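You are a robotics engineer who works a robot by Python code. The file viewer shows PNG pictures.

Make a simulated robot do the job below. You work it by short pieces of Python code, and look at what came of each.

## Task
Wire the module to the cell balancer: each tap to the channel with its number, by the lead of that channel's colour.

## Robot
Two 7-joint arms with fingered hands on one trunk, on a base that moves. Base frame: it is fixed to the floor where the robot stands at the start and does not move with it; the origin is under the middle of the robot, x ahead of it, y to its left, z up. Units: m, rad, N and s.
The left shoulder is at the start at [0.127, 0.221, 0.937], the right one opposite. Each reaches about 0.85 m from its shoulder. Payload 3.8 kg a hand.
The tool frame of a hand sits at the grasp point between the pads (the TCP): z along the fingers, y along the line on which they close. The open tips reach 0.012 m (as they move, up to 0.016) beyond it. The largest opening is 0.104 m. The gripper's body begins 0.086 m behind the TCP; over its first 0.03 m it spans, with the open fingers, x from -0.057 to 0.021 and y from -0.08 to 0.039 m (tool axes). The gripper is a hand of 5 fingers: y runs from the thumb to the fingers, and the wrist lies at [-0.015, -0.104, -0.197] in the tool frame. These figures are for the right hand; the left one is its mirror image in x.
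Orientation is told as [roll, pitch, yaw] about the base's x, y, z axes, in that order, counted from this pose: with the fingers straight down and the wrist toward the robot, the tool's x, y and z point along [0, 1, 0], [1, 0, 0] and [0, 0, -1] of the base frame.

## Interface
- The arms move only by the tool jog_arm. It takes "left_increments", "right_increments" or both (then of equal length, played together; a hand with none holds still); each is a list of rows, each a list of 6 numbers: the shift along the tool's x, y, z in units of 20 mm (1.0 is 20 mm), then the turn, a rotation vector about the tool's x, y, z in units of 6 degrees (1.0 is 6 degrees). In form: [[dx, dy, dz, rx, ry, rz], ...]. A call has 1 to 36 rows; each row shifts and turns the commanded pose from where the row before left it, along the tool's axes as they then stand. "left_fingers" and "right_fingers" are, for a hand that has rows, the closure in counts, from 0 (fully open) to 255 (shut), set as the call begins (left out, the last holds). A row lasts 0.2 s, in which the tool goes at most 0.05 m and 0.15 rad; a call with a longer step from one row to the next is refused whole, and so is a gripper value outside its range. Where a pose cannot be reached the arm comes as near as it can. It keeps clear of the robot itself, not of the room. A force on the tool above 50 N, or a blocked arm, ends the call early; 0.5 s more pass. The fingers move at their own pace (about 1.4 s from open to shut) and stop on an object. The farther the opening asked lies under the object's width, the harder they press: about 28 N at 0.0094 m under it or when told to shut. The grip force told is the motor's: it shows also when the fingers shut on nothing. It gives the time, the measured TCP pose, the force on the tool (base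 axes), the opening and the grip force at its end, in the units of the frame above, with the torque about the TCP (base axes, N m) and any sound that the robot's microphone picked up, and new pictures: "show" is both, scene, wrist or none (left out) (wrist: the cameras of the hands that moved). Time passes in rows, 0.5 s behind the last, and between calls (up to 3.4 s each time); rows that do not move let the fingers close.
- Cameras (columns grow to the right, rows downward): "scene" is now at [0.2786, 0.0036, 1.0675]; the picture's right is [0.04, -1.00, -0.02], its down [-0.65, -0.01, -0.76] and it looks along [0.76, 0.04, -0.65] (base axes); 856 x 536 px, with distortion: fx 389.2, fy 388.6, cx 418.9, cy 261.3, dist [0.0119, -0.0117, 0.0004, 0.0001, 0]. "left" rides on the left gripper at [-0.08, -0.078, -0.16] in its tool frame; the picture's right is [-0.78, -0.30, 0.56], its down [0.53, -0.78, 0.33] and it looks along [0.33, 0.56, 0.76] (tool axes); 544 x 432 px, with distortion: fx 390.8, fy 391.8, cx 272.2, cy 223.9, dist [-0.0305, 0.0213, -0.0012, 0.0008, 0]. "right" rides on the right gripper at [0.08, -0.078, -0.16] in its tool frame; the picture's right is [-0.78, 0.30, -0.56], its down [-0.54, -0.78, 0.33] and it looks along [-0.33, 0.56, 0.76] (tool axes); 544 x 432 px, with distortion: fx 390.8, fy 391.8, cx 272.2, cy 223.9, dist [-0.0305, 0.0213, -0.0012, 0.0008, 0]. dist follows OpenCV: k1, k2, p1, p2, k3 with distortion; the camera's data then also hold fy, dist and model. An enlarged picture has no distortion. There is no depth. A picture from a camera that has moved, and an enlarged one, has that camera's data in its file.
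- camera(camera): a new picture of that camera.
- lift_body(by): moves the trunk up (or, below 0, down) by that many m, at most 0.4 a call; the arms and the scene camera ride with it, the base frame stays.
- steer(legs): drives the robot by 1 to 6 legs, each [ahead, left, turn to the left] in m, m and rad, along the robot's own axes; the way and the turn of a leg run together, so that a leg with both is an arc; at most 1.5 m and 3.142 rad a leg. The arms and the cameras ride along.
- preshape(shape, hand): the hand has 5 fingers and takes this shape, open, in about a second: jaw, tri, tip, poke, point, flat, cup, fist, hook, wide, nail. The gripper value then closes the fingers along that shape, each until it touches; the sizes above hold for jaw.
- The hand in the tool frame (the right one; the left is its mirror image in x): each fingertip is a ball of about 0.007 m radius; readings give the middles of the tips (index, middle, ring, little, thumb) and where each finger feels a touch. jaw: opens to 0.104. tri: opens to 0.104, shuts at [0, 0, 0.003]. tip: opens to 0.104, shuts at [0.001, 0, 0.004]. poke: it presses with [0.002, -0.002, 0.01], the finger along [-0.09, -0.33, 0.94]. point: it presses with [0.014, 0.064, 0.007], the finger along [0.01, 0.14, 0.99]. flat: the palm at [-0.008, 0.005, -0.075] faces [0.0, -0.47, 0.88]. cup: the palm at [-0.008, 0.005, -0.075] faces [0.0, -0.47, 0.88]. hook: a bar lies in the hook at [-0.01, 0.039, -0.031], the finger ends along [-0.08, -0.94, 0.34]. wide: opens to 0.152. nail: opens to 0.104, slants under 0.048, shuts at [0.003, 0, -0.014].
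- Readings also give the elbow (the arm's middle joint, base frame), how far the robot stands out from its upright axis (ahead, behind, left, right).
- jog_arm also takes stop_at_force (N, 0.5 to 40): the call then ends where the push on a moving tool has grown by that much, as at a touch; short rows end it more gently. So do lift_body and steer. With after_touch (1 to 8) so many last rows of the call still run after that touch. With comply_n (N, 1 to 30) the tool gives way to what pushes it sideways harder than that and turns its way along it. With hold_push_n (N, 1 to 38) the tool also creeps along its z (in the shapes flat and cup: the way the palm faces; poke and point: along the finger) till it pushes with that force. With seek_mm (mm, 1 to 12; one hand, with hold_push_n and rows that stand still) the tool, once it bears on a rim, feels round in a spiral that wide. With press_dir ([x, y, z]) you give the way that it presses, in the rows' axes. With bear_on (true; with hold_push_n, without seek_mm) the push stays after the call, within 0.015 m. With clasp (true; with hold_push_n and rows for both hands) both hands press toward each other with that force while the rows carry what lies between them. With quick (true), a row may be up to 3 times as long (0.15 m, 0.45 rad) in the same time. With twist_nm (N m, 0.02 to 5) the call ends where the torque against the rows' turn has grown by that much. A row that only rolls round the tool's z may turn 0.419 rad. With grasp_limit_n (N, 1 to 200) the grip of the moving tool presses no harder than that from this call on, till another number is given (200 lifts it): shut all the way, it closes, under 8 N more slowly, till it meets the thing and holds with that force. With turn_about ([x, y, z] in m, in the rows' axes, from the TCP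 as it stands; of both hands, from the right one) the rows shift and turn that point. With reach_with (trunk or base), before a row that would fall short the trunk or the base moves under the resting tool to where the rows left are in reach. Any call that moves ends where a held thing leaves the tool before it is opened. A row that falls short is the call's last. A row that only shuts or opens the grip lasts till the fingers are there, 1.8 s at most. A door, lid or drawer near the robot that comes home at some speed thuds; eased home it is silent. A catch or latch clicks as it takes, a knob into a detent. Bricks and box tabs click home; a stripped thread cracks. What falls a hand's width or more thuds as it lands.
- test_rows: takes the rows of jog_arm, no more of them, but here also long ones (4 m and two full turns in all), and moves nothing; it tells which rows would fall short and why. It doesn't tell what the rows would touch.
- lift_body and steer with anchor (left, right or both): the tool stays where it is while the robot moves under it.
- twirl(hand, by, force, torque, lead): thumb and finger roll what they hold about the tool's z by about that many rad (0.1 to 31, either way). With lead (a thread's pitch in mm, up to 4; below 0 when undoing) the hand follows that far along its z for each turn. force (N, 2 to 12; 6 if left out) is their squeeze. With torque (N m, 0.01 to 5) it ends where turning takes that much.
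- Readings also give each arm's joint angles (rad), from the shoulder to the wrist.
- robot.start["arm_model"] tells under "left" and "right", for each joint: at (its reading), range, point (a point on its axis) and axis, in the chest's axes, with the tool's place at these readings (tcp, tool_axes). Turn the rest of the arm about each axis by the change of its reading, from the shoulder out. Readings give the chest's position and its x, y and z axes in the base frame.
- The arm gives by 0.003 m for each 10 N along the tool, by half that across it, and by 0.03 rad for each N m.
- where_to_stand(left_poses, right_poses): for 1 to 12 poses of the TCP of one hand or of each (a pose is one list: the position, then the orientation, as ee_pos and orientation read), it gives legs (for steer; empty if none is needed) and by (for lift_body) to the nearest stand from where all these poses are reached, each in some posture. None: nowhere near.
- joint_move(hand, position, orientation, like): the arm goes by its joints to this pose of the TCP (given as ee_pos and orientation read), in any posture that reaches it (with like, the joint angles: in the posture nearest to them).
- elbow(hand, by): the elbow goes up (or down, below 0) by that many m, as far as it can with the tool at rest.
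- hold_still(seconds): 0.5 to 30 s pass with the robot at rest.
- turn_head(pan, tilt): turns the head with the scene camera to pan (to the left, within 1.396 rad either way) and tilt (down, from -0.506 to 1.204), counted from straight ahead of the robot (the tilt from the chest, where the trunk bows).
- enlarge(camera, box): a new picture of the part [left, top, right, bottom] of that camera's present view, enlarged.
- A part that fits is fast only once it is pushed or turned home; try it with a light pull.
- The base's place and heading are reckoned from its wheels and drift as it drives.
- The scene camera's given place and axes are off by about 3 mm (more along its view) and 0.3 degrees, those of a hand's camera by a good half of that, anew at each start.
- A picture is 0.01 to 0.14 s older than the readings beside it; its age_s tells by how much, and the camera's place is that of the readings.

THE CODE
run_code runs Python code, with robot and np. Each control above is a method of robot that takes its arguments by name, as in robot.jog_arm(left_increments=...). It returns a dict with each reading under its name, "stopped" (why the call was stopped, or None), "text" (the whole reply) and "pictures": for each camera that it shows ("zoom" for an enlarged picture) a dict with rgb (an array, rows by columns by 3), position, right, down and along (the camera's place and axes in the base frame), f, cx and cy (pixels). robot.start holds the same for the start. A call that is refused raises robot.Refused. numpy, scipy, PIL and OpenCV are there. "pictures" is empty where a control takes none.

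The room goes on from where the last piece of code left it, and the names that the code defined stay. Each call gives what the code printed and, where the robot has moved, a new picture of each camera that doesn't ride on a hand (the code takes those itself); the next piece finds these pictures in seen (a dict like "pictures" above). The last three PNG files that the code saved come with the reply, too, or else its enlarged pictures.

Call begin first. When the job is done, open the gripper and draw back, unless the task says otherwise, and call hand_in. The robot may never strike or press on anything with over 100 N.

Request:
begin()

```text
The code runs in /workdir/runs/start0.
clock: 0.0
left_ee_pos: [0.5962, 0.0081, 1.0691]
left_orientation: [0.001, 0.001, -0.001]
left_wrist_force: [-0.8, 0.9, -0.1]
left_torque: [-0.02, 0.01, 0.02]
left_opening: 0.1035
left_grip_force: 0.0
left_shape: jaw
left_fingertips: [[-0.0063, 0.0576, 0.0033], [0.0111, 0.0585, 0.004], [0.0275, 0.06, 0.0001], [0.0426, 0.0574, -0.0192], [0.0002, -0.0584, 0.0018]]
left_joint angles: [2.3, 0.161, -0.911, 1.297, 1.031, -2.011, 0.897]
left_elbow: [0.3972, 0.2448, 1.0396]
right_ee_pos: [0.4864, -0.3722, 1.033]
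right_orientation: [-0.003, 0.0, -0.001]
right_wrist_force: [-0.2, -0.4, -0.3]
right_torque: [0.02, -0.03, 0.01]
right_opening: 0.1034
right_grip_force: 0.0
right_shape: jaw
right_fingertips: [[0.0064, 0.0575, 0.0037], [-0.0107, 0.0587, 0.004], [-0.0281, 0.0598, 0.0005], [-0.0427, 0.057, -0.0188], [-0.0004, -0.0592, 0.0019]]
right_joint angles: [0.665, 1.913, 0.461, 1.841, 1.881, -1.515, 0.407]
right_elbow: [0.1249, -0.4922, 1.0509]
trunk travel left (down, up): [-0.05, 0.406]
robot x, y, heading: [0.0014, 0.0009, -0.002]
stands out: [0.672, 0.316, 0.322, 0.565]
chest position: [0.0904, 0.0001, 0.9524]
chest axes: [[0.9097, 0.0, -0.4153], [0.0, 1.0, 0.0001], [0.4153, -0.0001, 0.9097]]
head pan, tilt: [0.04, 0.278]
at 0 s; pictures: scene
```

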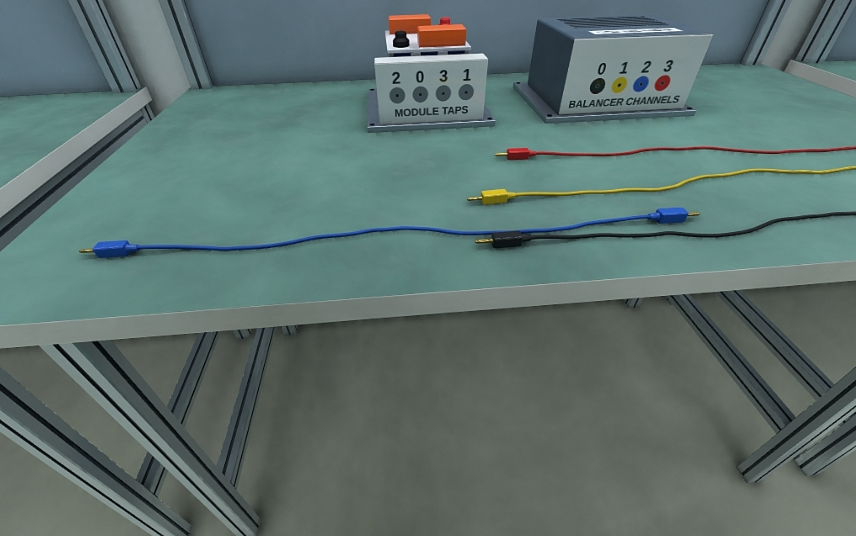

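```python
import json
print(robot.start.keys())
print(robot.start['text'])
print(robot.start['arm_model'])
for k,v in robot.start['pictures'].items():
    print(k,{a:b for a,b in v.items() if a!='rgb'})
r=robot.enlarge(camera='scene',box=[350,0,730,140])
print(r['text'])
r=robot.enlarge(camera='scene',box=[440,120,856,280])
```

```text
dict_keys(['stopped', 'text', 'clock', 'left_ee_pos', 'left_orientation', 'left_wrist_force', 'left_torque', 'left_opening', 'left_grip_force', 'left_shape', 'left_fingertips', 'left_joint angles', 'left_elbow', 'right_ee_pos', 'right_orientation', 'right_wrist_force', 'right_torque', 'right_opening', 'right_grip_force', 'right_shape', 'right_fingertips', 'right_joint angles', 'right_elbow', 'trunk travel left (down, up)', 'robot x, y, heading', 'stands out', 'chest position', 'chest axes', 'head pan, tilt', 'pictures', 'arm_model'])
clock: 0.0
left_ee_pos: [0.5962, 0.0081, 1.0691]
left_orientation: [0.001, 0.001, -0.001]
left_wrist_force: [-0.8, 0.9, -0.1]
left_torque: [-0.02, 0.01, 0.02]
left_opening: 0.1035
left_grip_force: 0.0
left_shape: jaw
left_fingertips: [[-0.0063, 0.0576, 0.0033], [0.0111, 0.0585, 0.004], [0.0275, 0.06, 0.0001], [0.0426, 0.0574, -0.0192], [0.0002, -0.0584, 0.0018]]
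left_joint angles: [2.3, 0.161, -0.911, 1.297, 1.031, -2.011, 0.897]
left_elbow: [0.3972, 0.2448, 1.0396]
right_ee_pos: [0.4864, -0.3722, 1.033]
right_orientation: [-0.003, 0.0, -0.001]
right_wrist_force: [-0.2, -0.4, -0.3]
right_torque: [0.02, -0.03, 0.01]
right_opening: 0.1034
right_grip_force: 0.0
right_shape: jaw
right_fingertips: [[0.0064, 0.0575, 0.0037], [-0.0107, 0.0587, 0.004], [-0.0281, 0.0598, 0.0005], [-0.0427, 0.057, -0.0188], [-0.0004, -0.0592, 0.0019]]
right_joint angles: [0.665, 1.913, 0.461, 1.841, 1.881, -1.515, 0.407]
right_elbow: [0.1249, -0.4922, 1.0509]
trunk travel left (down, up): [-0.05, 0.406]
robot x, y, heading: [0.0014, 0.0009, -0.002]
stands out: [0.672, 0.316, 0.322, 0.565]
chest position: [0.0904, 0.0001, 0.9524]
chest axes: [[0.9097, 0.0, -0.4153], [0.0, 1.0, 0.0001], [0.4153, -0.0001, 0.9097]]
head pan, tilt: [0.04, 0.278]
{'left': {'at': [2.29965, 0.15987, -0.91036, 1.29713, 1.03079, -2.0101, 0.89762], 'range': [[-1.15192, 2.96706], [-0.40143, 2.56563], [-2.56563, 2.56563], [0.03491, 2.51327], [-2.86234, 2.86234], [-2.00713, 2.00713], [-3.00197, 3.00197]], 'point': [[0.0396, 0.1522, 0.0001], [0.0396, 0.2212, 0.0001], [0.1041, 0.2351, 0.0577], [0.2452, 0.2446, 0.2082], [0.2578, 0.1812, 0.296], [0.2345, 0.0234, 0.4519], [0.2828, 0.0234, 0.4256]], 'axis': [[0.0, -1.0, 0.0001], [-0.6663, 0.0001, 0.7457], [-0.7362, -0.1592, -0.6578], [0.599, -0.6058, -0.5237], [0.1044, 0.7075, -0.699], [-0.3731, -0.6236, -0.6869], [-0.8788, 0.0, 0.4772]], 'slides': [False, False, False, False, False, False, False], 'tcp': [0.4113, 0.0083, 0.3157], 'tool_axes': [[-0.0001, 1.0, -0.0003], [0.91, 0.0002, 0.4146], [0.4146, -0.0002, -0.91]]}, 'right': {'at': [0.6641, 1.91306, 0.46147, 1.8408, 1.88059, -1.51582, 0.40666], 'range': [[-1.15192, 2.96706], [-0.40143, 2.56563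], [-2.56563, 2.56563], [0.03491, 2.51327], [-2.86234, 2.86234], [-2.00713, 2.00713], [-3.00197, 3.00197]], 'point': [[0.0396, -0.152, 0.0001], [0.0395, -0.221, 0.0002], [0.0214, -0.3035, 0.0233], [-0.0077, -0.4917, 0.1034], [0.0409, -0.4758, 0.1998], [0.1491, -0.3877, 0.3737], [0.1974, -0.3877, 0.3475]], 'axis': [[0.0, -1.0, 0.0001], [-0.7872, 0.0, -0.6167], [-0.207, -0.942, 0.2643], [-0.8706, 0.3006, 0.3894], [0.4853, 0.3953, 0.7799], [0.1888, -0.9183, 0.348], [0.8791, 0.0001, -0.4766]], 'slides': [False, False, False, False, False, False, False], 'tcp': [0.326, -0.3727, 0.2376], 'tool_axes': [[-0.0003, 1.0, -0.0003], [0.9097, 0.0004, 0.4152], [0.4152, -0.0002, -0.9097]]}}
scene {'position': array([0.2786, 0.0036, 1.0675]), 'right': array([ 0.0361, -0.9992, -0.0166]), 'down': array([-0.6486, -0.0108, -0.7611]), 'along': array([ 0.7603,  0.0383, -0.6485]), 'f': 389.2, 'cx': 418.9, 'cy': 261.3, 'fy': 388.6, 'dist': array([ 0.0119, -0.0117,  0.0004,  0.0001,  0.    ]), 'model': 'radial', 'age_s': 0.027}
right {'position': array([ 0.4092, -0.2942,  1.194 ]), 'right': array([ 0.2982, -0.7764,  0.5552]), 'down': array([-0.7767, -0.5355, -0.3317]), 'along': array([ 0.5548, -0.3324, -0.7627]), 'f': 390.8, 'cx': 272.2, 'cy': 223.9, 'fy': 391.8, 'dist': array([-0.0305,  0.0213, -0.0012,  0.0008,  0.    ]), 'model': 'radial', 'age_s': 0.021}
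left {'position': array([ 0.5198, -0.0725,  1.2284]), 'right': array([-0.2985, -0.7762, -0.5554]), 'down': array([-0.778 ,  0.5349, -0.3294]), 'along': array([ 0.5528,  0.3337, -0.7636]), 'f': 390.8, 'cx': 272.2, 'cy': 223.9, 'fy': 391.8, 'dist': array([-0.0305,  0.0213, -0.0012,  0.0008,  0.    ]), 'model': 'radial', 'age_s': 0.037}
2.25 times; it has an f, cx and cy of its own
at 0 s; pictures: 002_zoom.png, 003_zoom.png
```

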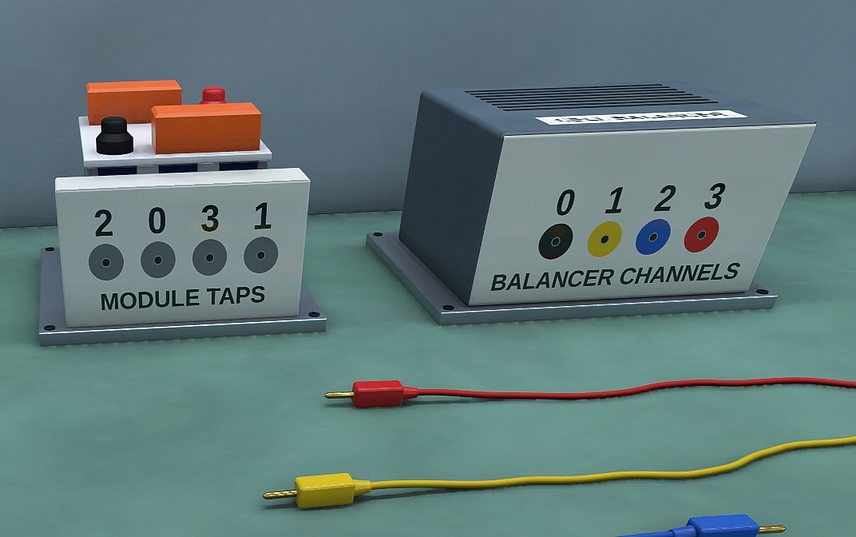

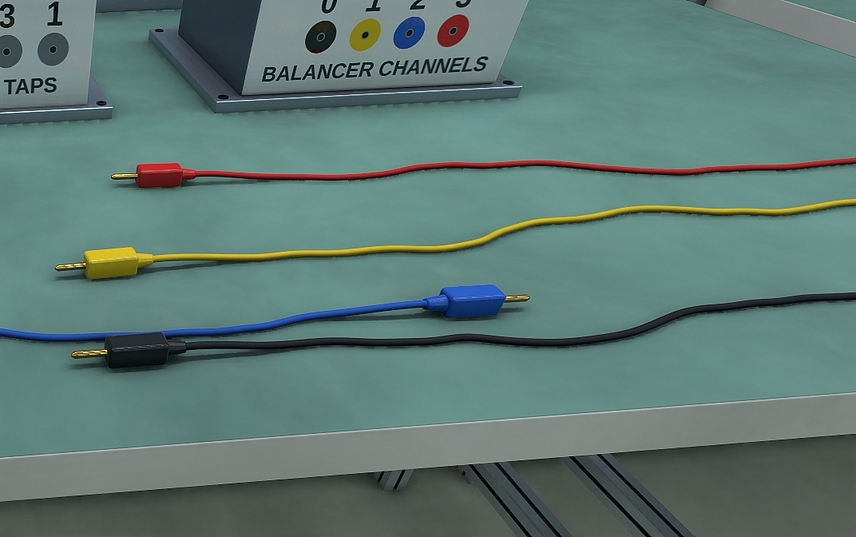

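```python
from PIL import Image
import cv2
def save(p,name):
    Image.fromarray(np.asarray(p['rgb']).astype(np.uint8)).save(name)
P={}
P['s0']=robot.start['pictures']['scene']
for c in ['left','right']:
    P[c+'0']=robot.camera(camera=c)['pictures'][c]; save(P[c+'0'],c+'.png')
r=robot.turn_head(pan=-0.5,tilt=0.2)
P['s1']=r['pictures']['scene']
print(r['text'])
```

```text
clock: 1.4
left_ee_pos: [0.5962, 0.0081, 1.0691]
left_orientation: [0.001, 0.001, -0.001]
left_wrist_force: [0.1, 0.0, -0.4]
left_torque: [0.02, -0.02, 0.02]
left_opening: 0.1035
left_grip_force: 0.0
left_shape: jaw
left_fingertips: [[-0.0063, 0.0576, 0.0033], [0.0111, 0.0585, 0.004], [0.0275, 0.06, 0.0001], [0.0426, 0.0574, -0.0192], [0.0002, -0.0584, 0.0018]]
left_joint angles: [2.3, 0.161, -0.911, 1.297, 1.031, -2.011, 0.897]
left_elbow: [0.3972, 0.2448, 1.0396]
right_ee_pos: [0.4863, -0.3722, 1.033]
right_orientation: [-0.003, 0.0, -0.001]
right_wrist_force: [0.2, 0.5, 0.8]
right_torque: [0.0, -0.01, 0.03]
right_opening: 0.1034
right_grip_force: 0.1
right_shape: jaw
right_fingertips: [[0.0064, 0.0575, 0.0037], [-0.0107, 0.0587, 0.004], [-0.0281, 0.0598, 0.0005], [-0.0427, 0.057, -0.0188], [-0.0004, -0.0592, 0.0019]]
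right_joint angles: [0.665, 1.913, 0.461, 1.841, 1.881, -1.515, 0.407]
right_elbow: [0.1249, -0.4922, 1.0509]
trunk travel left (down, up): [-0.05, 0.406]
robot x, y, heading: [0.0014, 0.0009, -0.002]
stands out: [0.672, 0.316, 0.322, 0.565]
chest position: [0.0904, 0.0001, 0.9524]
chest axes: [[0.9097, 0.0, -0.4153], [0.0, 1.0, 0.0001], [0.4153, -0.0001, 0.9097]]
head pan, tilt: [-0.501, 0.201]
at 1 s; pictures: scene, left.png, right.png
```

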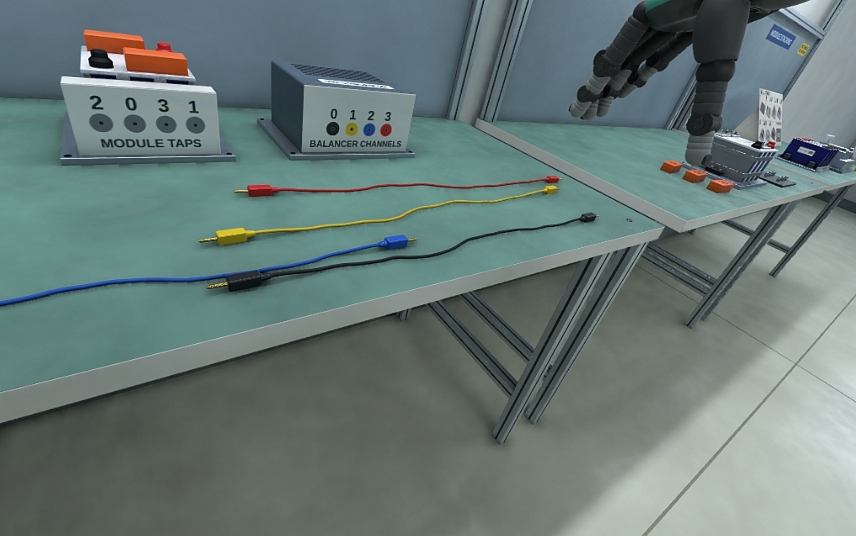

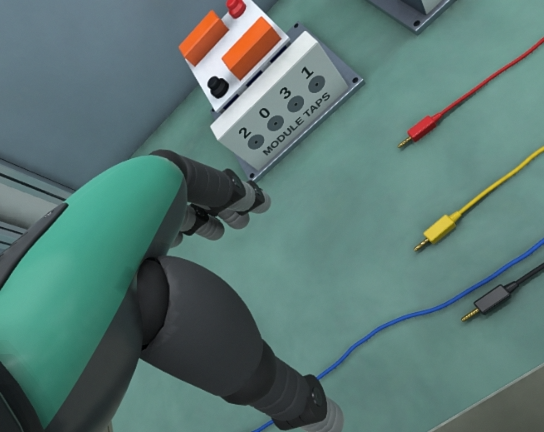

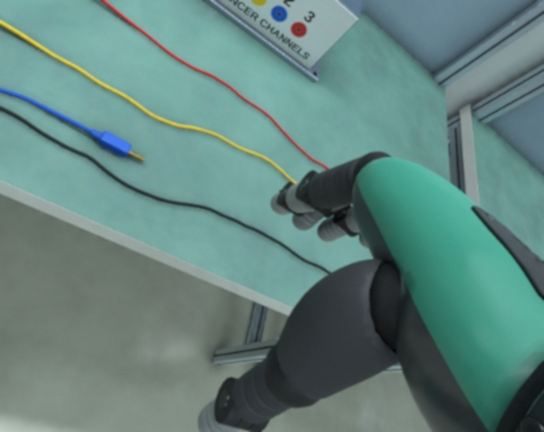

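```python
from scipy.spatial.transform import Rotation as Rot
np.set_printoptions(precision=4,suppress=True,linewidth=160)
def Kof(p): return np.array([[p['f'],0,p['cx']],[0,p.get('fy',p['f']),p['cy']],[0,0,1.]])
def Dof(p):
    d=p.get('dist',None)
    return np.zeros(5) if d is None else np.array(d,float)
def Rof(p):
    R=np.array([p['right'],p['down'],p['along']],float).T
    u,s,vt=np.linalg.svd(R); return u@vt
def ray(p,uv):
    x=cv2.undistortPoints(np.array([[uv]],float),Kof(p),Dof(p))[0,0]
    d=Rof(p)@np.array([x[0],x[1],1.]); return np.array(p['position'],float),d/np.linalg.norm(d)
def proj(p,X):
    X=np.atleast_2d(np.array(X,float)); Xc=(X-np.array(p['position']))@Rof(p)
    return cv2.projectPoints(Xc,np.zeros(3),np.zeros(3),Kof(p),Dof(p))[0][:,0,:].squeeze()
def tri(obs):
    A=np.zeros((3,3));b=np.zeros(3);rs=[]
    for p,uv in obs:
        o,d=ray(p,uv);M=np.eye(3)-np.outer(d,d);A+=M;b+=M@o;rs.append((o,M))
    X=np.linalg.solve(A,b)
    return X,np.array([np.linalg.norm(M@(X-o)) for o,M in rs])
def onz(p,uv,z):
    o,d=ray(p,uv);return o+d*(z-o[2])/d[2]
def onplane(p,uv,p0,n):
    o,d=ray(p,uv);return o+d*np.dot(np.array(p0)-o,n)/np.dot(d,n)
for n,a,b in [('t2',(397,95),(256,141)),('t0',(420,94),(276,122.5)),('t3',(443,93),(296,103)),('t1',(466,92),(316.5,83.5)),
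  ('redtip',(495,154.5),(399,147)),('yeltip',(467,199),(415,249)),('blktip',(475,242),(462,319)),('plate_fr',(494,121),(364,80))]:
    print(n,*tri([(P['s0'],a),(P['left0'],b)]))
for n,a,b in [('c2',(641,84),(279.5,14)),('c3',(662,83),(299.5,29.5)),('bluetip',(700,214),(144,160))]:
    print(n,*tri([(P['s0'],a),(P['right0'],b)]))
```

```text
t2 [0.9092 0.0631 0.8709] [0.0009 0.0009]
t0 [0.9134 0.0269 0.8708] [0.0012 0.0012]
t3 [ 0.9191 -0.009   0.8704] [0.0011 0.0011]
t1 [ 0.9233 -0.0449  0.8706] [0.0006 0.0006]
redtip [ 0.801  -0.0825  0.8227] [0.0011 0.0011]
yeltip [ 0.682  -0.0366  0.8217] [0.0015 0.0015]
blktip [ 0.5992 -0.04    0.8207] [0.0014 0.0014]
plate_fr [ 0.9221 -0.0949  0.8246] [0.0018 0.0018]
c2 [ 0.9576 -0.3274  0.8716] [0.0008 0.0008]
c3 [ 0.9646 -0.3638  0.871 ] [0.0008 0.0008]
bluetip [ 0.6522 -0.2897  0.8225] [0.0002 0.0002]
at 1 s; pictures: none, as the robot has not moved
```

```python
for uv in [(0,325),(428,293),(855,261)]: print('edge',onz(P['s0'],uv,0.815))
for n,uv in [('corner',(662,228)),('redR',(552,180)),('yelR',(550,190)),('blkR',(589,217))]: print(n,onz(P['s1'],uv,0.822))
print('blueL',onz(P['s0'],(79,252),0.822))
for sh in ['tri','tip','nail','jaw']:
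    r=robot.preshape(shape=sh,hand='right'); print(sh,r['right_fingertips'],r['right_opening'])
r=robot.turn_head(pan=-0.2,tilt=0.3)
r=robot.enlarge(camera='scene',box=[340,195,480,285]); P['z1']=r['pictures']['zoom']
print({a:b for a,b in P['z1'].items() if a!='rgb'})
```

```text
edge [0.4842 0.3763 0.815 ]
edge [0.5301 0.0086 0.815 ]
edge [ 0.5825 -0.4077  0.815 ]
corner [ 0.6266 -0.8103  0.822 ]
redR [ 0.8457 -0.7235  0.822 ]
yelR [ 0.7964 -0.6714  0.822 ]
blkR [ 0.6827 -0.6648  0.822 ]
blueL [0.5755 0.3663 0.822 ]
tri [[0.0088, 0.0583, 0.0027], [-0.0087, 0.0591, 0.0039], [-0.0248, -0.0076, -0.0514], [-0.0364, -0.0081, -0.0537], [-0.0004, -0.0592, 0.0019]] 0.102
tip [[0.0011, 0.058, 0.0029], [-0.008, -0.0037, -0.0425], [-0.0251, -0.0079, -0.0554], [-0.0365, -0.009, -0.0611], [-0.0004, -0.0592, 0.0019]] 0.1034
nail [[0.0002, 0.0577, 0.0033], [-0.0087, -0.004, -0.0467], [-0.0251, -0.0079, -0.0554], [-0.0365, -0.009, -0.0611], [0.0002, -0.0599, 0.0023]] 0.1034
jaw [[0.0064, 0.0545, 0.0038], [-0.0108, 0.0525, 0.0036], [-0.0286, 0.0542, 0.0011], [-0.0428, 0.0476, -0.0149], [0.0002, -0.0599, 0.0023]] 0.0994
{'position': array([ 0.2761, -0.0187,  1.0665]), 'right': array([-0.1811, -0.98  ,  0.0826]), 'down': array([-0.6592,  0.0586, -0.7497]), 'along': array([ 0.7298, -0.1901, -0.6566]), 'f': 2318.1, 'cx': 480.7, 'cy': 395.3, 'age_s': 0.035}
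at 6 s; pictures: scene, 013_zoom.png
```

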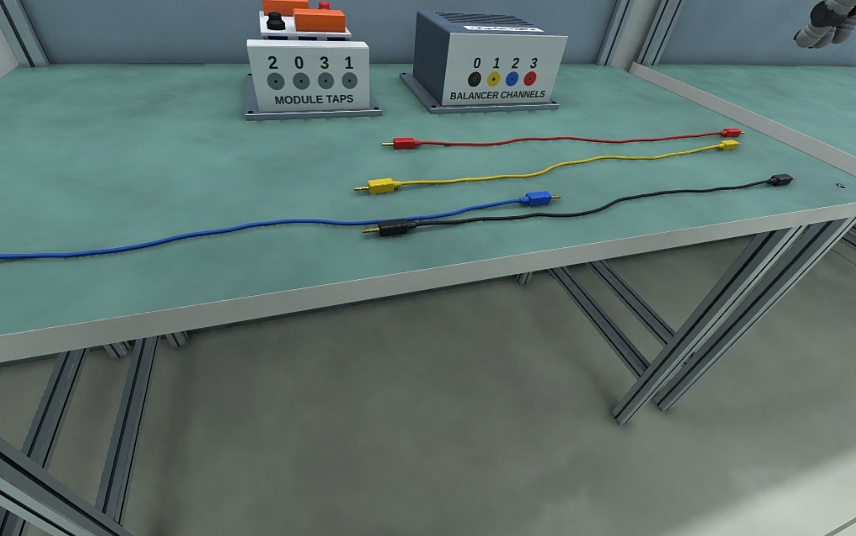

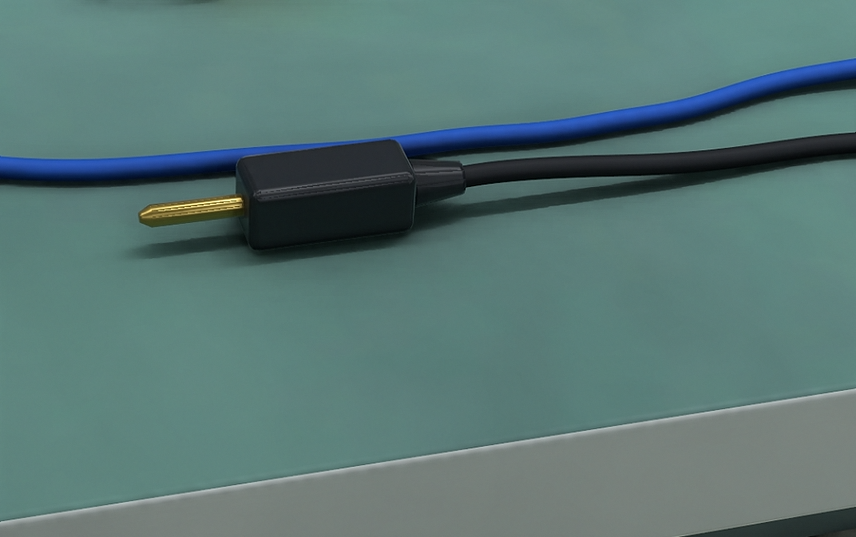

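```python
r=robot.turn_head(pan=0.0,tilt=-0.5); save(r['pictures']['scene'],'up.png')
r=robot.turn_head(pan=0.0,tilt=0.9); save(r['pictures']['scene'],'down.png')
r=robot.turn_head(pan=-0.1,tilt=0.15)
```

```text
at 11 s; pictures: scene, up.png, down.png
```

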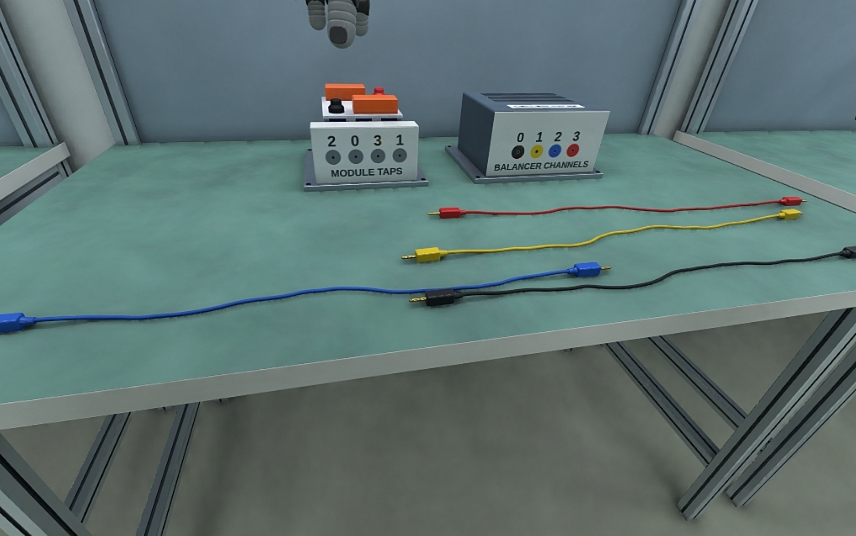

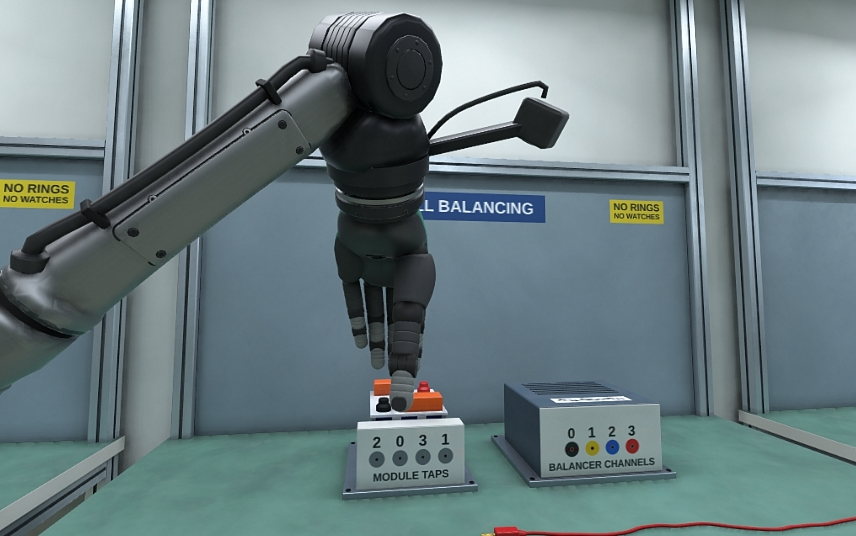

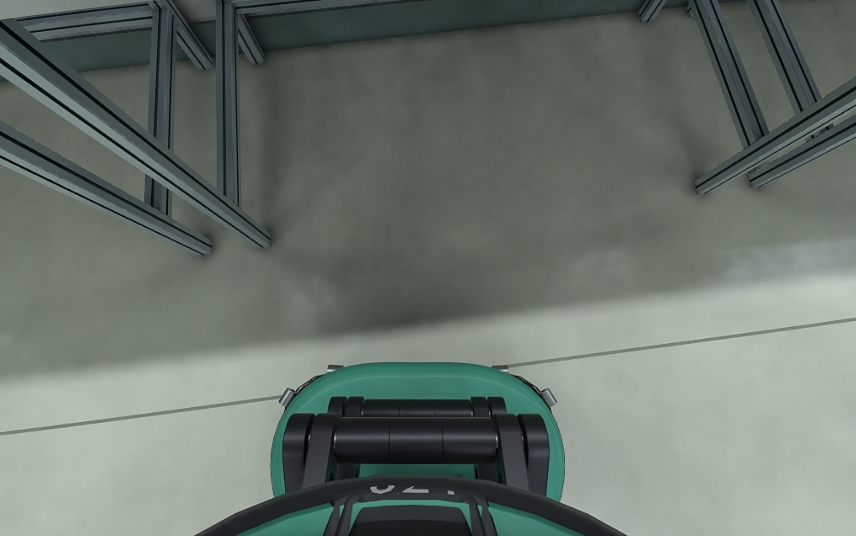

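```python
R0=np.array([[0,1,0],[1,0,0],[0,0,-1.]]).T
def o2R(o): return Rot.from_euler('xyz',o).as_matrix()@R0
def R2o(R): return Rot.from_matrix(R@R0.T).as_euler('xyz')
AM=robot.start['arm_model']
def fk_chest(h,q):
    m=AM[h]; R=np.eye(3); t=np.zeros(3); pts=[]
    for i in range(7):
        a=np.array(m['axis'][i]);a=a/np.linalg.norm(a);p=np.array(m['point'][i])
        pts.append(R@p+t)
        Ri=Rot.from_rotvec(a*(q[i]-m['at'][i])).as_matrix()
        t=t+R@(p-Ri@p); R=R@Ri
    return R@np.array(m['tcp'])+t, R@np.array(m['tool_axes']).T, np.array(pts)
S={}
def upd(r):
    S.update({k:v for k,v in r.items() if k!='pictures'}); return r
def chest(): return np.array(S['chest position']),np.array(S['chest axes']).T
def pose(h): return np.array(S[h+'_ee_pos']),o2R(S[h+'_orientation'])
r=upd(robot.lift_body(by=0.2)); print(r['text'])
cp,cR=chest()
for h in ['left','right']:
    p,R,pts=fk_chest(h,S[h+'_joint angles']); print(cp+cR@p,R2o(cR@R),cp+cR@pts[3])
```

```text
clock: 14.2
left_ee_pos: [0.5987, 0.0082, 1.2668]
left_orientation: [0.001, 0.001, -0.001]
left_wrist_force: [0.6, 0.1, -0.3]
left_torque: [0.0, 0.02, 0.02]
left_opening: 0.1035
left_grip_force: 0.0
left_shape: jaw
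left_fingertips: [[-0.0063, 0.0576, 0.0033], [0.0111, 0.0585, 0.004], [0.0275, 0.06, 0.0001], [0.0426, 0.0574, -0.0192], [0.0002, -0.0584, 0.0018]]
left_joint angles: [1.827, -0.023, -0.691, 1.011, 0.621, -1.901, 0.623]
left_elbow: [0.3276, 0.1953, 1.2374]
right_ee_pos: [0.4863, -0.3719, 1.2315]
right_orientation: [-0.001, 0.003, 0.003]
right_wrist_force: [0.4, 0.2, -0.4]
right_torque: [0.02, -0.02, -0.01]
right_opening: 0.1029
right_grip_force: 0.1
right_shape: jaw
right_fingertips: [[0.0064, 0.0545, 0.0038], [-0.0118, 0.0591, 0.0037], [-0.0271, 0.059, -0.0006], [-0.0425, 0.0571, -0.0178], [0.0002, -0.0599, 0.0023]]
right_joint angles: [0.035, 2.077, 0.48, 1.689, 1.925, -1.241, 0.349]
right_elbow: [0.0833, -0.469, 1.3229]
trunk travel left (down, up): [-0.25, 0.206]
robot x, y, heading: [0.0015, 0.0009, -0.002]
stands out: [0.674, 0.316, 0.29, 0.545]
chest position: [0.0037, -0.0014, 1.1778]
chest axes: [[0.9935, 0.0001, -0.114], [-0.0001, 1.0, 0.0003], [0.114, -0.0003, 0.9935]]
head pan, tilt: [-0.101, 0.152]
[0.5969 0.0076 1.2675] [0.0002 0.003  0.0002] [0.3283 0.1942 1.2374]
[ 0.4864 -0.3744  1.2318] [-0.001   0.0029  0.0018] [ 0.0813 -0.4713  1.3243]
at 14 s; pictures: scene
```

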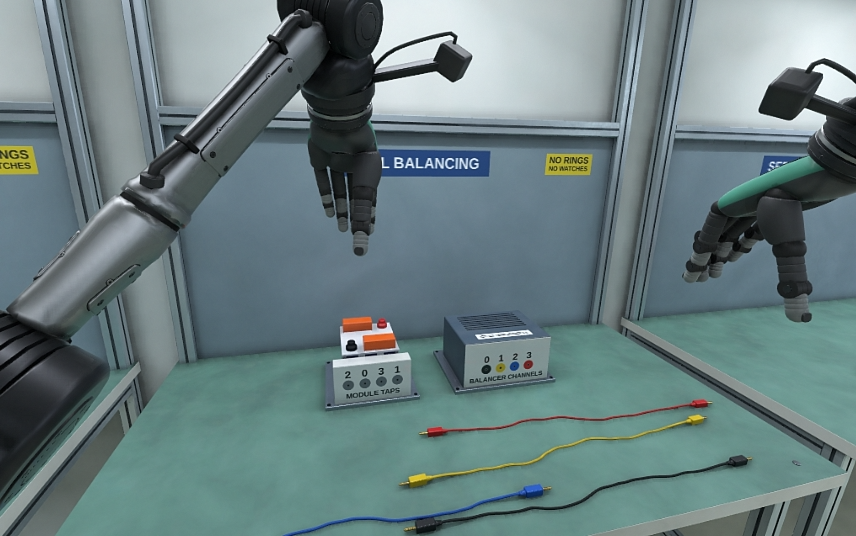

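```python
def rows_between(p0,Ra,p1,Rb,step=0.025,astep=0.11,n=None):
    rv=Rot.from_matrix(Ra.T@Rb).as_rotvec()
    if n is None: n=int(max(1,np.ceil(np.linalg.norm(p1-p0)/step),np.ceil(np.linalg.norm(rv)/astep)))
    rows=[];R=Ra.copy();dR=Rot.from_rotvec(rv/n).as_matrix()
    for i in range(n):
        rows.append([float(x) for x in np.r_[R.T@((p1-p0)/n)/0.02, rv/n/np.radians(6)]]); R=R@dR
    return rows
def path_rows(h,wps,step=0.025,astep=0.11):
    p,R=pose(h);rows=[]
    for p1,R1 in wps:
        p1=np.array(p1,float); R1=R if R1 is None else R1
        rows+=rows_between(p,R,p1,R1,step,astep); p,R=p1,R1
    return rows
def jog(h,rows,fingers=None,**kw):
    a={h+'_increments':rows}
    if fingers is not None: a[h+'_fingers']=int(fingers)
    return upd(robot.jog_arm(**a,**kw))
def brief(h):
    p,R=pose(h)
    print(h,'p',p,'o(deg)',np.degrees(S[h+'_orientation']).round(1),'F',S[h+'_wrist_force'],'open',S[h+'_opening'],'grip',S[h+'_grip_force'],'stop',S['stopped'])
def test(h,wps):
    r=robot.test_rows(**{h+'_increments':path_rows(h,wps,0.05,0.15)[:36]}); return r['text']
def go(h,wps,step=0.025,astep=0.11,fix=1,fingers=None,quiet=False,**kw):
    rows=path_rows(h,wps,step,astep)
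    for i in range(0,len(rows),36):
        r=jog(h,rows[i:i+36],fingers,**kw)
        if r['stopped']: print('STOPPED',r['stopped']); brief(h); return r
    p1=np.array(wps[-1][0]);R1=[w[1] for w in wps if w[1] is not None]; R1=R1[-1] if R1 else pose(h)[1]
    for k in range(fix):
        p,R=pose(h); e=np.linalg.norm(p1-p); a=Rot.from_matrix(R.T@R1).magnitude()
        if e>0.02 or a>0.1: print('FAR OFF',e,a,r['text']); break
        if e<0.0005 and a<0.005: break
        r=jog(h,rows_between(p,R,p1,R1)+[[0]*6],**kw)
    if not quiet: brief(h)
    return r
def yawR(y,pitch=0,roll=0): return o2R([roll,pitch,y])
r=upd(robot.preshape(shape='tri',hand='left'))
tg=(np.array([0.48,0.02,1.22]),yawR(np.pi/2))
print(test('left',[tg]))
```

```text
every row is in reach
left fingertips at the last pose, as now bent (base frame): [[0.488, 0.079, 1.218], [0.47, 0.08, 1.217], [0.455, 0.014, 1.273], [0.443, 0.012, 1.278], [0.48, -0.038, 1.219]]
at 15 s; pictures: scene
```

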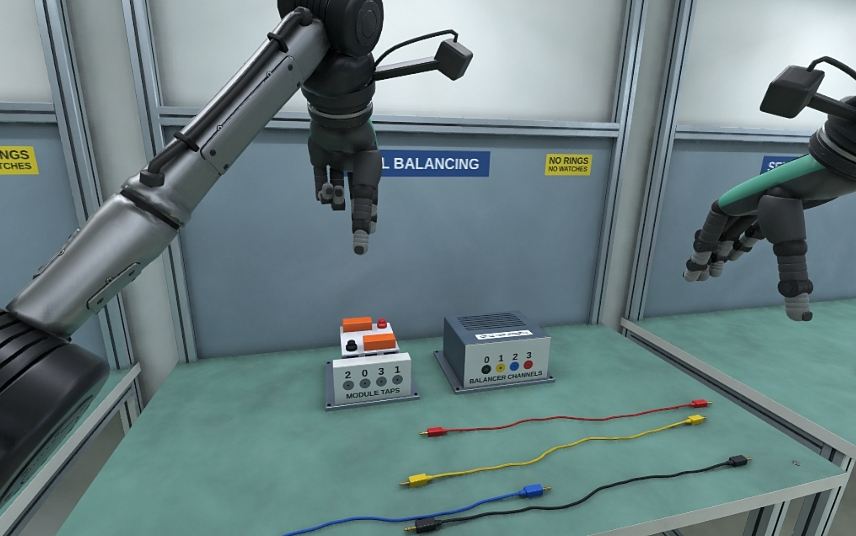

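```python
def cam(c): return robot.camera(camera=c)['pictures'][c]
def zoomat(c,X,w=0.08,ref=None,aspect=None):
    p=ref if ref is not None else cam(c)
    H,W=p['rgb'].shape[:2]
    uv=proj(p,X); dist=np.dot(np.array(X)-p['position'],p['along'])
    hw=max(w/2/dist*p['f'],W/12); hh=hw*H/W
    u=np.clip(uv[0],hw,W-hw);v=np.clip(uv[1],hh,H-hh)
    z=robot.enlarge(camera=c,box=[int(round(u-hw)),int(round(v-hh)),int(round(u+hw)),int(round(v+hh))])['pictures']['zoom']
    return z
r=jog('left',[[0]*6]*2,fingers=218); print(S['left_opening'],S['left_fingertips'])
p,R=pose('left')
z=zoomat('scene',p+[0,0,0.04],0.25); save(z,'a.png'); P['h0']=z; print(z['position'])
go('left',[(np.array([0.55,0.0,1.28]),yawR(np.pi/2))])
p,R=pose('left'); print(S['left_opening'],S['left_fingertips'],S['left_joint angles'])
z=zoomat('scene',p+[0,0,0.04],0.25); save(z,'b.png'); P['h1']=z
save(cam('left'),'c.png')
```

```text
0.0142 [[-0.0087, 0.0139, 0.0036], [0.0089, 0.0139, 0.0046], [0.0245, -0.0073, -0.0546], [0.0375, -0.0084, -0.0617], [0.0004, -0.0152, 0.003]]
[ 0.1466 -0.0095  1.3567]
FAR OFF 0.014687749997872345 0.5178042663210254 clock: 20.2
left_ee_pos: [0.5634, 0.0044, 1.2759]
left_orientation: [-0.001, 0.003, 1.053]
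left_wrist_force: [0.4, 0.5, 0.2]
left_torque: [-0.03, 0.01, 0.0]
left_opening: 0.0146
left_grip_force: 0.0
left_shape: tri
left_fingertips: [[-0.0086, 0.0148, 0.0046], [0.0089, 0.0139, 0.0046], [0.0245, -0.0073, -0.0546], [0.0375, -0.0084, -0.0617], [0.0004, -0.0152, 0.003]]
left_joint angles: [2.272, -0.407, -1.656, 0.188, 1.286, -2.028, 1.398]
left_elbow: [0.2542, 0.0792, 1.3179]
left hand out of reach, approached as far as the arm can: row 11 (row 11: joint 2, 6 at its end (1 is at the shoulder); short by 0.002 m and 0.105 rad)
right_ee_pos: [0.4853, -0.373, 1.2341]
right_orientation: [-0.003, 0.001, 0.003]
right_wrist_force: [0.0, 0.1, -0.2]
right_torque: [-0.03, -0.01, -0.02]
right_opening: 0.1029
right_grip_force: 0.0
right_shape: jaw
right_fingertips: [[0.0064, 0.0545, 0.0038], [-0.0118, 0.0591, 0.0037], [-0.0271, 0.059, -0.0006], [-0.0425, 0.0571, -0.0178], [0.0002, -0.0599, 0.0023]]
right_joint angles: [0.033, 2.075, 0.483, 1.689, 1.923, -1.241, 0.351]
right_elbow: [0.0798, -0.4716, 1.3254]
left joints allow a turn about the tool's z of: [0.0, 0.0]
trunk travel left (down, up): [-0.25, 0.206]
robot x, y, heading: [0.0014, 0.0009, -0.002]
stands out: [0.603, 0.316, 0.293, 0.544]
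chest position: [0.0022, 0.0001, 1.1789]
chest axes: [[0.9937, 0.0, -0.1125], [-0.0001, 1.0, -0.0003], [0.1125, 0.0003, 0.9937]]
head pan, tilt: [-0.101, 0.152]
left p [0.5634 0.0044 1.2759] o(deg) [-0.1  0.2 60.3] F [0.4, 0.5, 0.2] open 0.0146 grip 0.0 stop None
0.0146 [[-0.0086, 0.0148, 0.0046], [0.0089, 0.0139, 0.0046], [0.0245, -0.0073, -0.0546], [0.0375, -0.0084, -0.0617], [0.0004, -0.0152, 0.003]] [2.272, -0.407, -1.656, 0.188, 1.286, -2.028, 1.398]
at 20 s; pictures: scene, a.png, b.png, c.png
```

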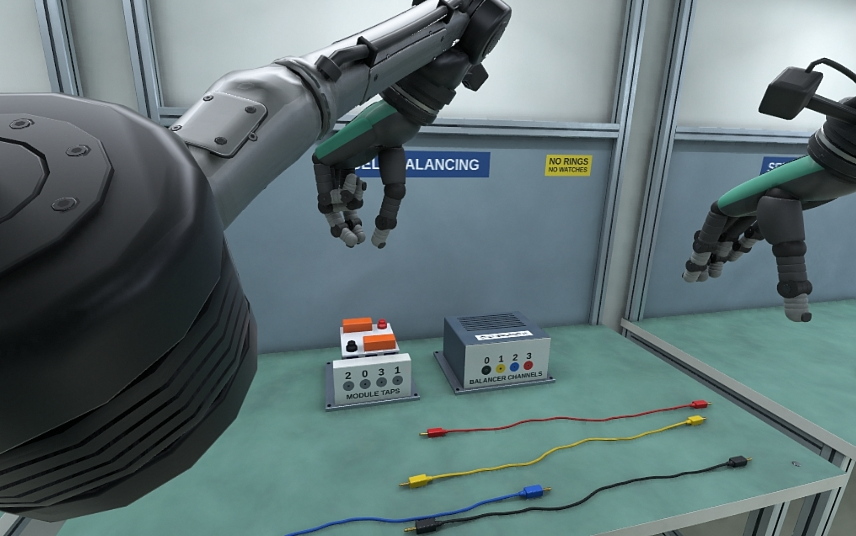

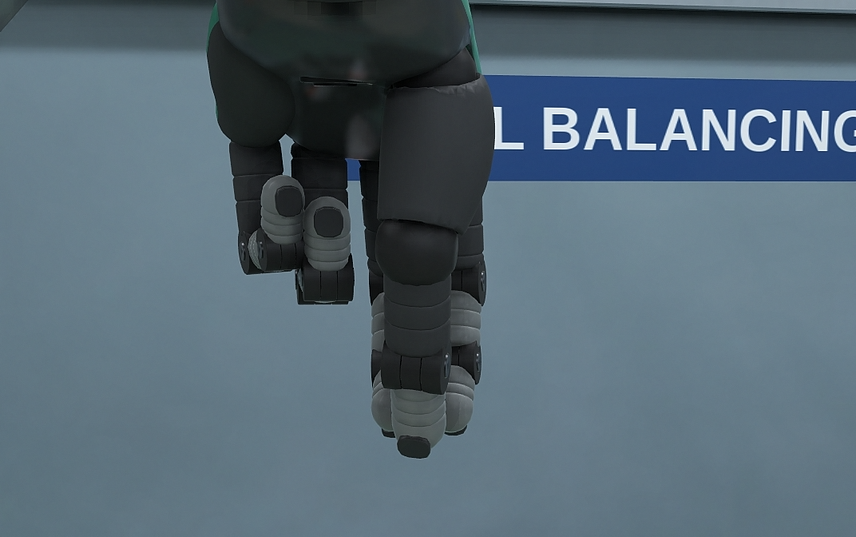

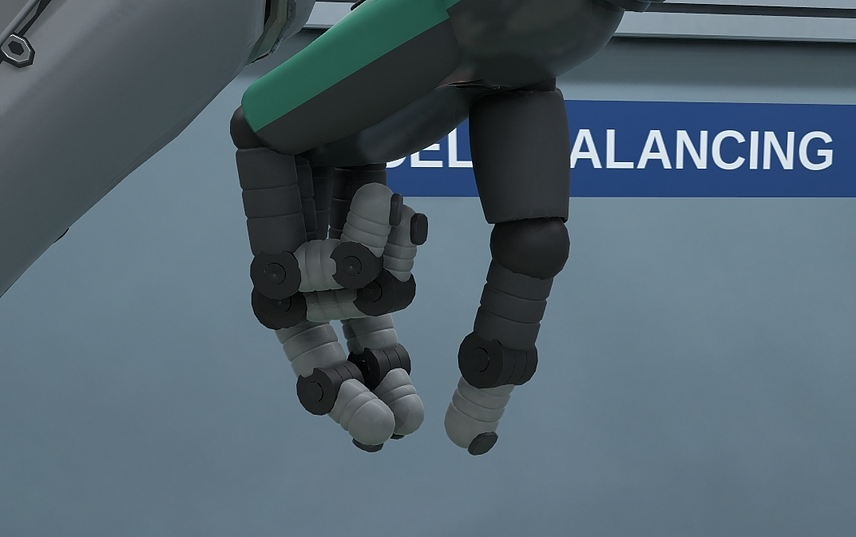

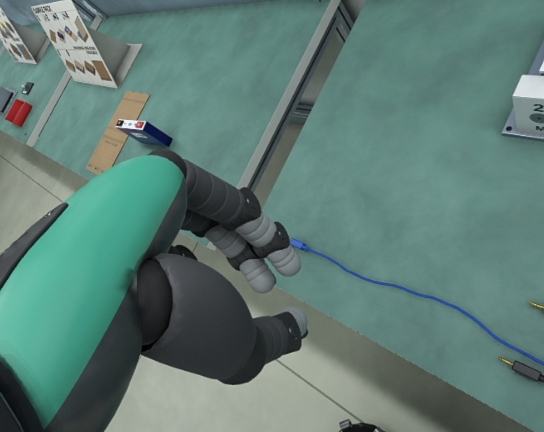

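```python
go('left',[(np.array([0.48,0.2,1.22]),yawR(0.2))],fix=0)
from scipy.optimize import least_squares
def ik(h,p,R,cp,cR,seeds=6,q0=None,rng=np.random.default_rng(0)):
    m=AM[h];lo,hi=np.array(m['range']).T;pc=cR.T@(p-cp);Rc=cR.T@R;best=None
    mid=(lo+hi)/2;half=(hi-lo)/2
    def f(q,w):
        a,B,_=fk_chest(h,q); return np.r_[(a-pc)*10,Rot.from_matrix(Rc.T@B).as_rotvec()*2,w*((q-mid)/half)**3]
    for s in range(seeds):
        q=np.clip(np.array(q0),lo+1e-3,hi-1e-3) if (s==0 and q0 is not None) else mid+half*0.7*rng.uniform(-1,1,7)
        q=least_squares(f,q,bounds=(lo,hi),args=(0.05,),max_nfev=40).x
        e=np.linalg.norm(f(q,0)); mg=np.min(np.minimum(q-lo,hi-q))
        sc=mg if e<0.02 else -e
        if best is None or sc>best[0]: best=(sc,q)
    return best
def Rplug(h,psi,tilt=np.radians(9),roll=0.0):
    # pin points along heading psi, on the index side; roll>0 raises the fingers' side
    a=np.array([np.cos(psi),np.sin(psi),0]); z=np.array([0,0,-1.])
    s=1 if h=='right' else -1
    x=s*a; y=np.cross(z,x)
    x2=s*(a*np.cos(tilt)-z*np.sin(tilt)); z2=z*np.cos(tilt)+a*np.sin(tilt)
    R=np.array([x2,y,z2]).T
    return Rot.from_rotvec(a*roll*(-s)).as_matrix()@R
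def chest_at(l):
    t=l/0.2; ang=0.428+(0.114-0.428)*t
    return np.array([0.0904+(0.003-0.0904)*t,0,0.9524+0.2254*t]),Rot.from_euler('y',ang).as_matrix()
print(Rplug('left',0,roll=0.1)[:,1],Rplug('right',0,roll=0.1)[:,1])
import time;t0=time.time()
for l in [0.05,0.2]:
  cp,cR=chest_at(l)
  for dv in [0.45,0.3,0.2,0.1]:
    sc,q=ik('left',np.array([0.89-0.22,dv,0.875]),Rplug('left',0),cp,cR,3)
    print(l,dv,round(sc,2),q.round(2),(cp+cR@fk_chest('left',q)[2][3]).round(2))
  for n,u,dv in [('red',0.747,-0.1),('red',0.747,0.1),('blk',0.59,0),('blk',0.59,0.35)]:
    sc,q=ik('left',np.array([u-0.22,dv,0.825]),Rplug('left',-np.pi/2),cp,cR,3)
    print(l,n,dv,round(sc,2),q.round(2),(cp+cR@fk_chest('left',q)[2][3]).round(2))
print(time.time()-t0)
```

```text
left p [0.4814 0.1975 1.2194] o(deg) [-0.1 -0.3 11.5] F [0.3, 0.2, -0.1] open 0.0146 grip 0.0 stop None
[0.     0.995  0.0998] [ 0.     -0.995   0.0998]
0.05 0.45 0.32 [ 2.22  0.88 -1.83  1.25 -2.04  1.68 -1.23] [0.31 0.43 1.05]
0.05 0.3 0.06 [ 1.36 -0.21  0.17  1.33 -1.01 -1.95  1.1 ] [0.36 0.17 0.87]
0.05 0.2 0.22 [ 2.34  0.37 -2.03  1.25 -1.67  1.78 -0.78] [0.37 0.3  1.1 ]
0.05 0.1 0.15 [ 2.27  0.09 -1.96  1.02  1.51 -1.86  2.4 ] [0.38 0.22 1.09]
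0.05 red -0.1 0.66 [ 2.16  0.27 -1.72  1.86 -2.04  1.32 -1.4 ] [0.39 0.27 1.06]
0.05 red 0.1 0.28 [ 1.51  0.91 -1.07  2.23  0.91 -1.49  1.24] [0.29 0.44 0.93]
0.05 blk 0 -0.08 [ 2.2   0.56 -1.66  2.51  1.14 -1.55  2.04] [0.36 0.35 1.07]
0.05 blk 0.35 -0.08 [-0.43  0.83  1.14  2.51  1.4  -1.44  0.32] [-0.01  0.45  0.86]
0.2 0.45 0.55 [ 1.33  0.53 -1.05  0.68  0.46 -1.46  1.76] [0.3  0.35 1.09]
0.2 0.3 0.52 [ 1.64  0.37 -1.89  0.82 -2.01  1.49 -0.97] [0.32 0.3  1.15]
0.2 0.2 0.35 [ 1.49  0.15 -1.53  0.68  0.82 -1.65  2.17] [0.33 0.23 1.12]
0.2 0.1 -0.07 [ 1.47 -0.24 -1.35  0.24  0.63 -1.6   2.13] [0.31 0.12 1.12]
0.2 red -0.1 0.6 [ 1.15  0.2  -1.4   1.5   0.45 -1.27  1.4 ] [0.3  0.25 1.03]
0.2 red 0.1 0.37 [ 1.37  0.82 -1.66  1.87 -2.49  0.98 -1.74] [0.25 0.41 1.1 ]
0.2 blk 0 0.27 [ 0.77  0.62 -1.3   2.24  0.19 -1.52  1.46] [0.2  0.37 0.98]
0.2 blk 0.35 0.27 [-0.33  0.41  0.49  2.25  0.78 -1.29 -0.03] [-0.05  0.35  0.93]
5.350037097930908
at 23 s; pictures: scene
```

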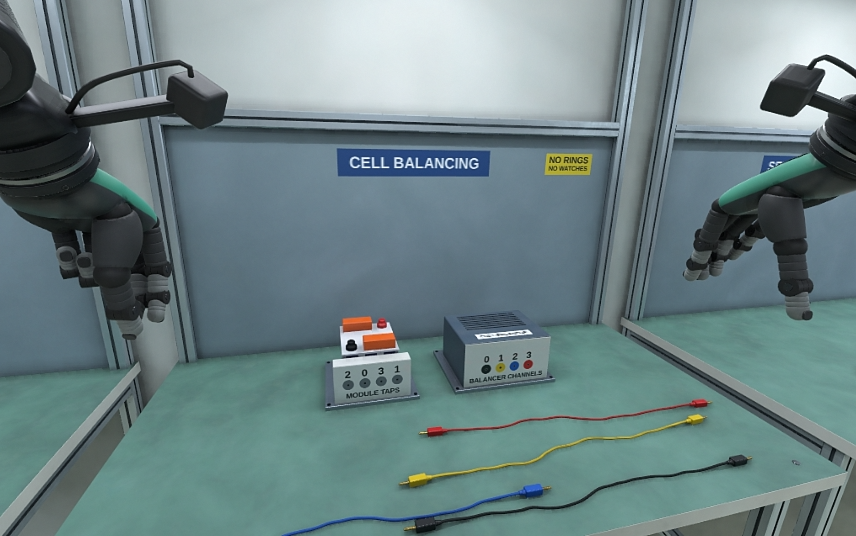

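```python
r=upd(robot.steer(legs=[[0,0,0.127],[0,-0.76,0]])); print(r['stopped'],S['robot x, y, heading'],S['stands out'])
save(r['pictures']['scene'],'a.png')
r=upd(robot.turn_head(pan=0.0,tilt=1.0)); P['d1']=r['pictures']['scene']; print(P['d1']['position'])
```

```text
None [0.1049, -0.7513, 0.14] [0.562, 0.331, 0.509, 0.545]
[ 0.2152 -0.7391  1.2859]
at 31 s; pictures: scene, a.png
```

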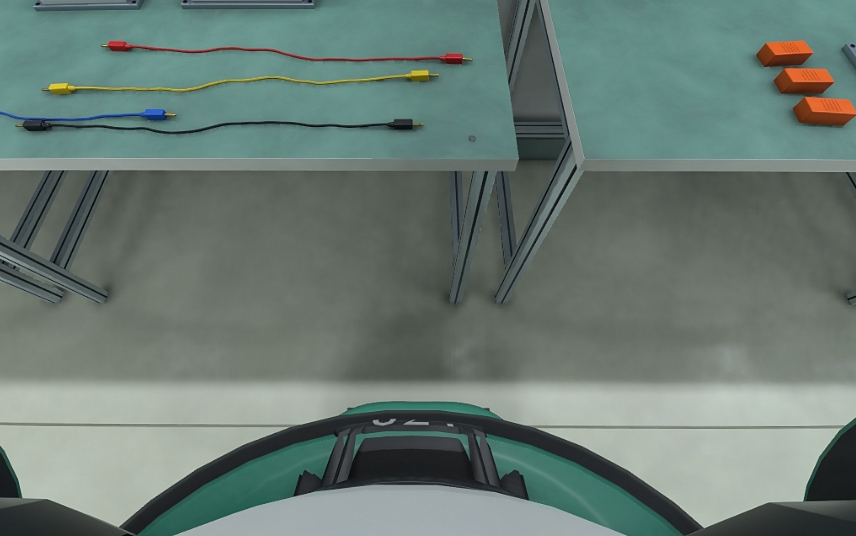

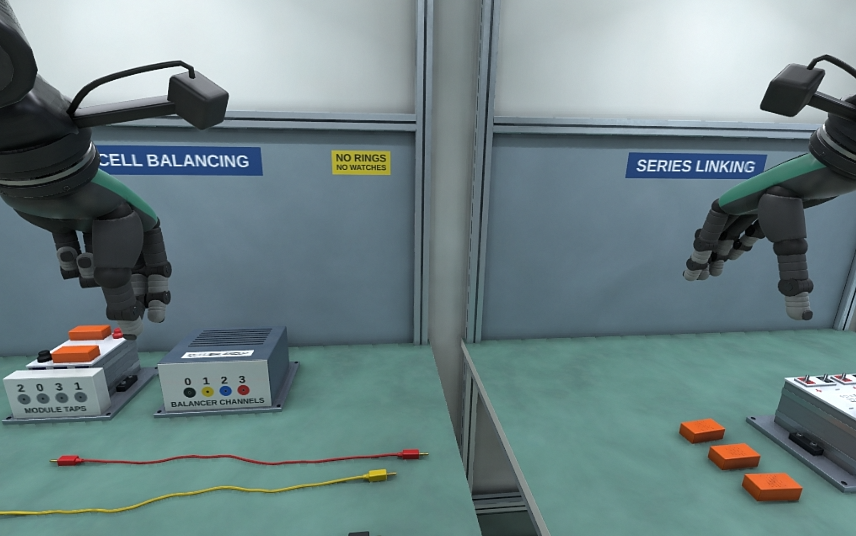

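```python
def rob(X):
    x,y,th=S['robot x, y, heading']; c,s=np.cos(th),np.sin(th); d=np.array(X,float)-[x,y,0]
    return np.array([c*d[0]+s*d[1],-s*d[0]+c*d[1],d[2]])
def wor(X):
    x,y,th=S['robot x, y, heading']; c,s=np.cos(th),np.sin(th)
    return np.array([x+c*X[0]-s*X[1],y+s*X[0]+c*X[1],X[2]])
p=P['d1']
for n,uv,z in [('leg',(455,304),0),('leg2',(500,304),0),('edgeL',(10,158),0.815),('edgeR',(517,159),0.815),('edgeN',(850,160),0.815),('base',(420,402),0.25),('base',(420,402),0.1),('chest',(420,412),1.1)]:
    print(n,rob(onz(p,uv,z)))
```

```text
leg [ 0.5749 -0.1288  0.    ]
leg2 [ 0.5751 -0.2858  0.    ]
edgeL [0.5204 0.6327 0.815 ]
edgeR [ 0.5181 -0.1545  0.815 ]
edgeN [ 0.5181 -0.6723  0.815 ]
base [ 0.224 -0.006  0.25 ]
base [ 0.2404 -0.0064  0.1   ]
chest [ 0.127 -0.004  1.1  ]
at 31 s; pictures: none, as the robot has not moved
```

```python
r=upd(robot.steer(legs=[[0.21,0,0]])); print(r['stopped'],S['robot x, y, heading'],S['stands out'])
r=upd(robot.turn_head(pan=0.3,tilt=0.65)); P['s2']=r['pictures']['scene']; print(P['s2']['position'])
z=zoomat('scene',[0.955,-0.31,0.871],0.2,ref=P['s2']); P['bal1']=z; save(z,'a.png')
z=zoomat('scene',[0.82,-0.69,0.822],0.2,ref=P['s2']); P['red1']=z; save(z,'b.png')
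```

```text
None [0.3121, -0.7273, 0.146] [0.56, 0.38, 0.51, 0.544]
[ 0.4388 -0.6799  1.3118]
at 34 s; pictures: scene, a.png, b.png
```

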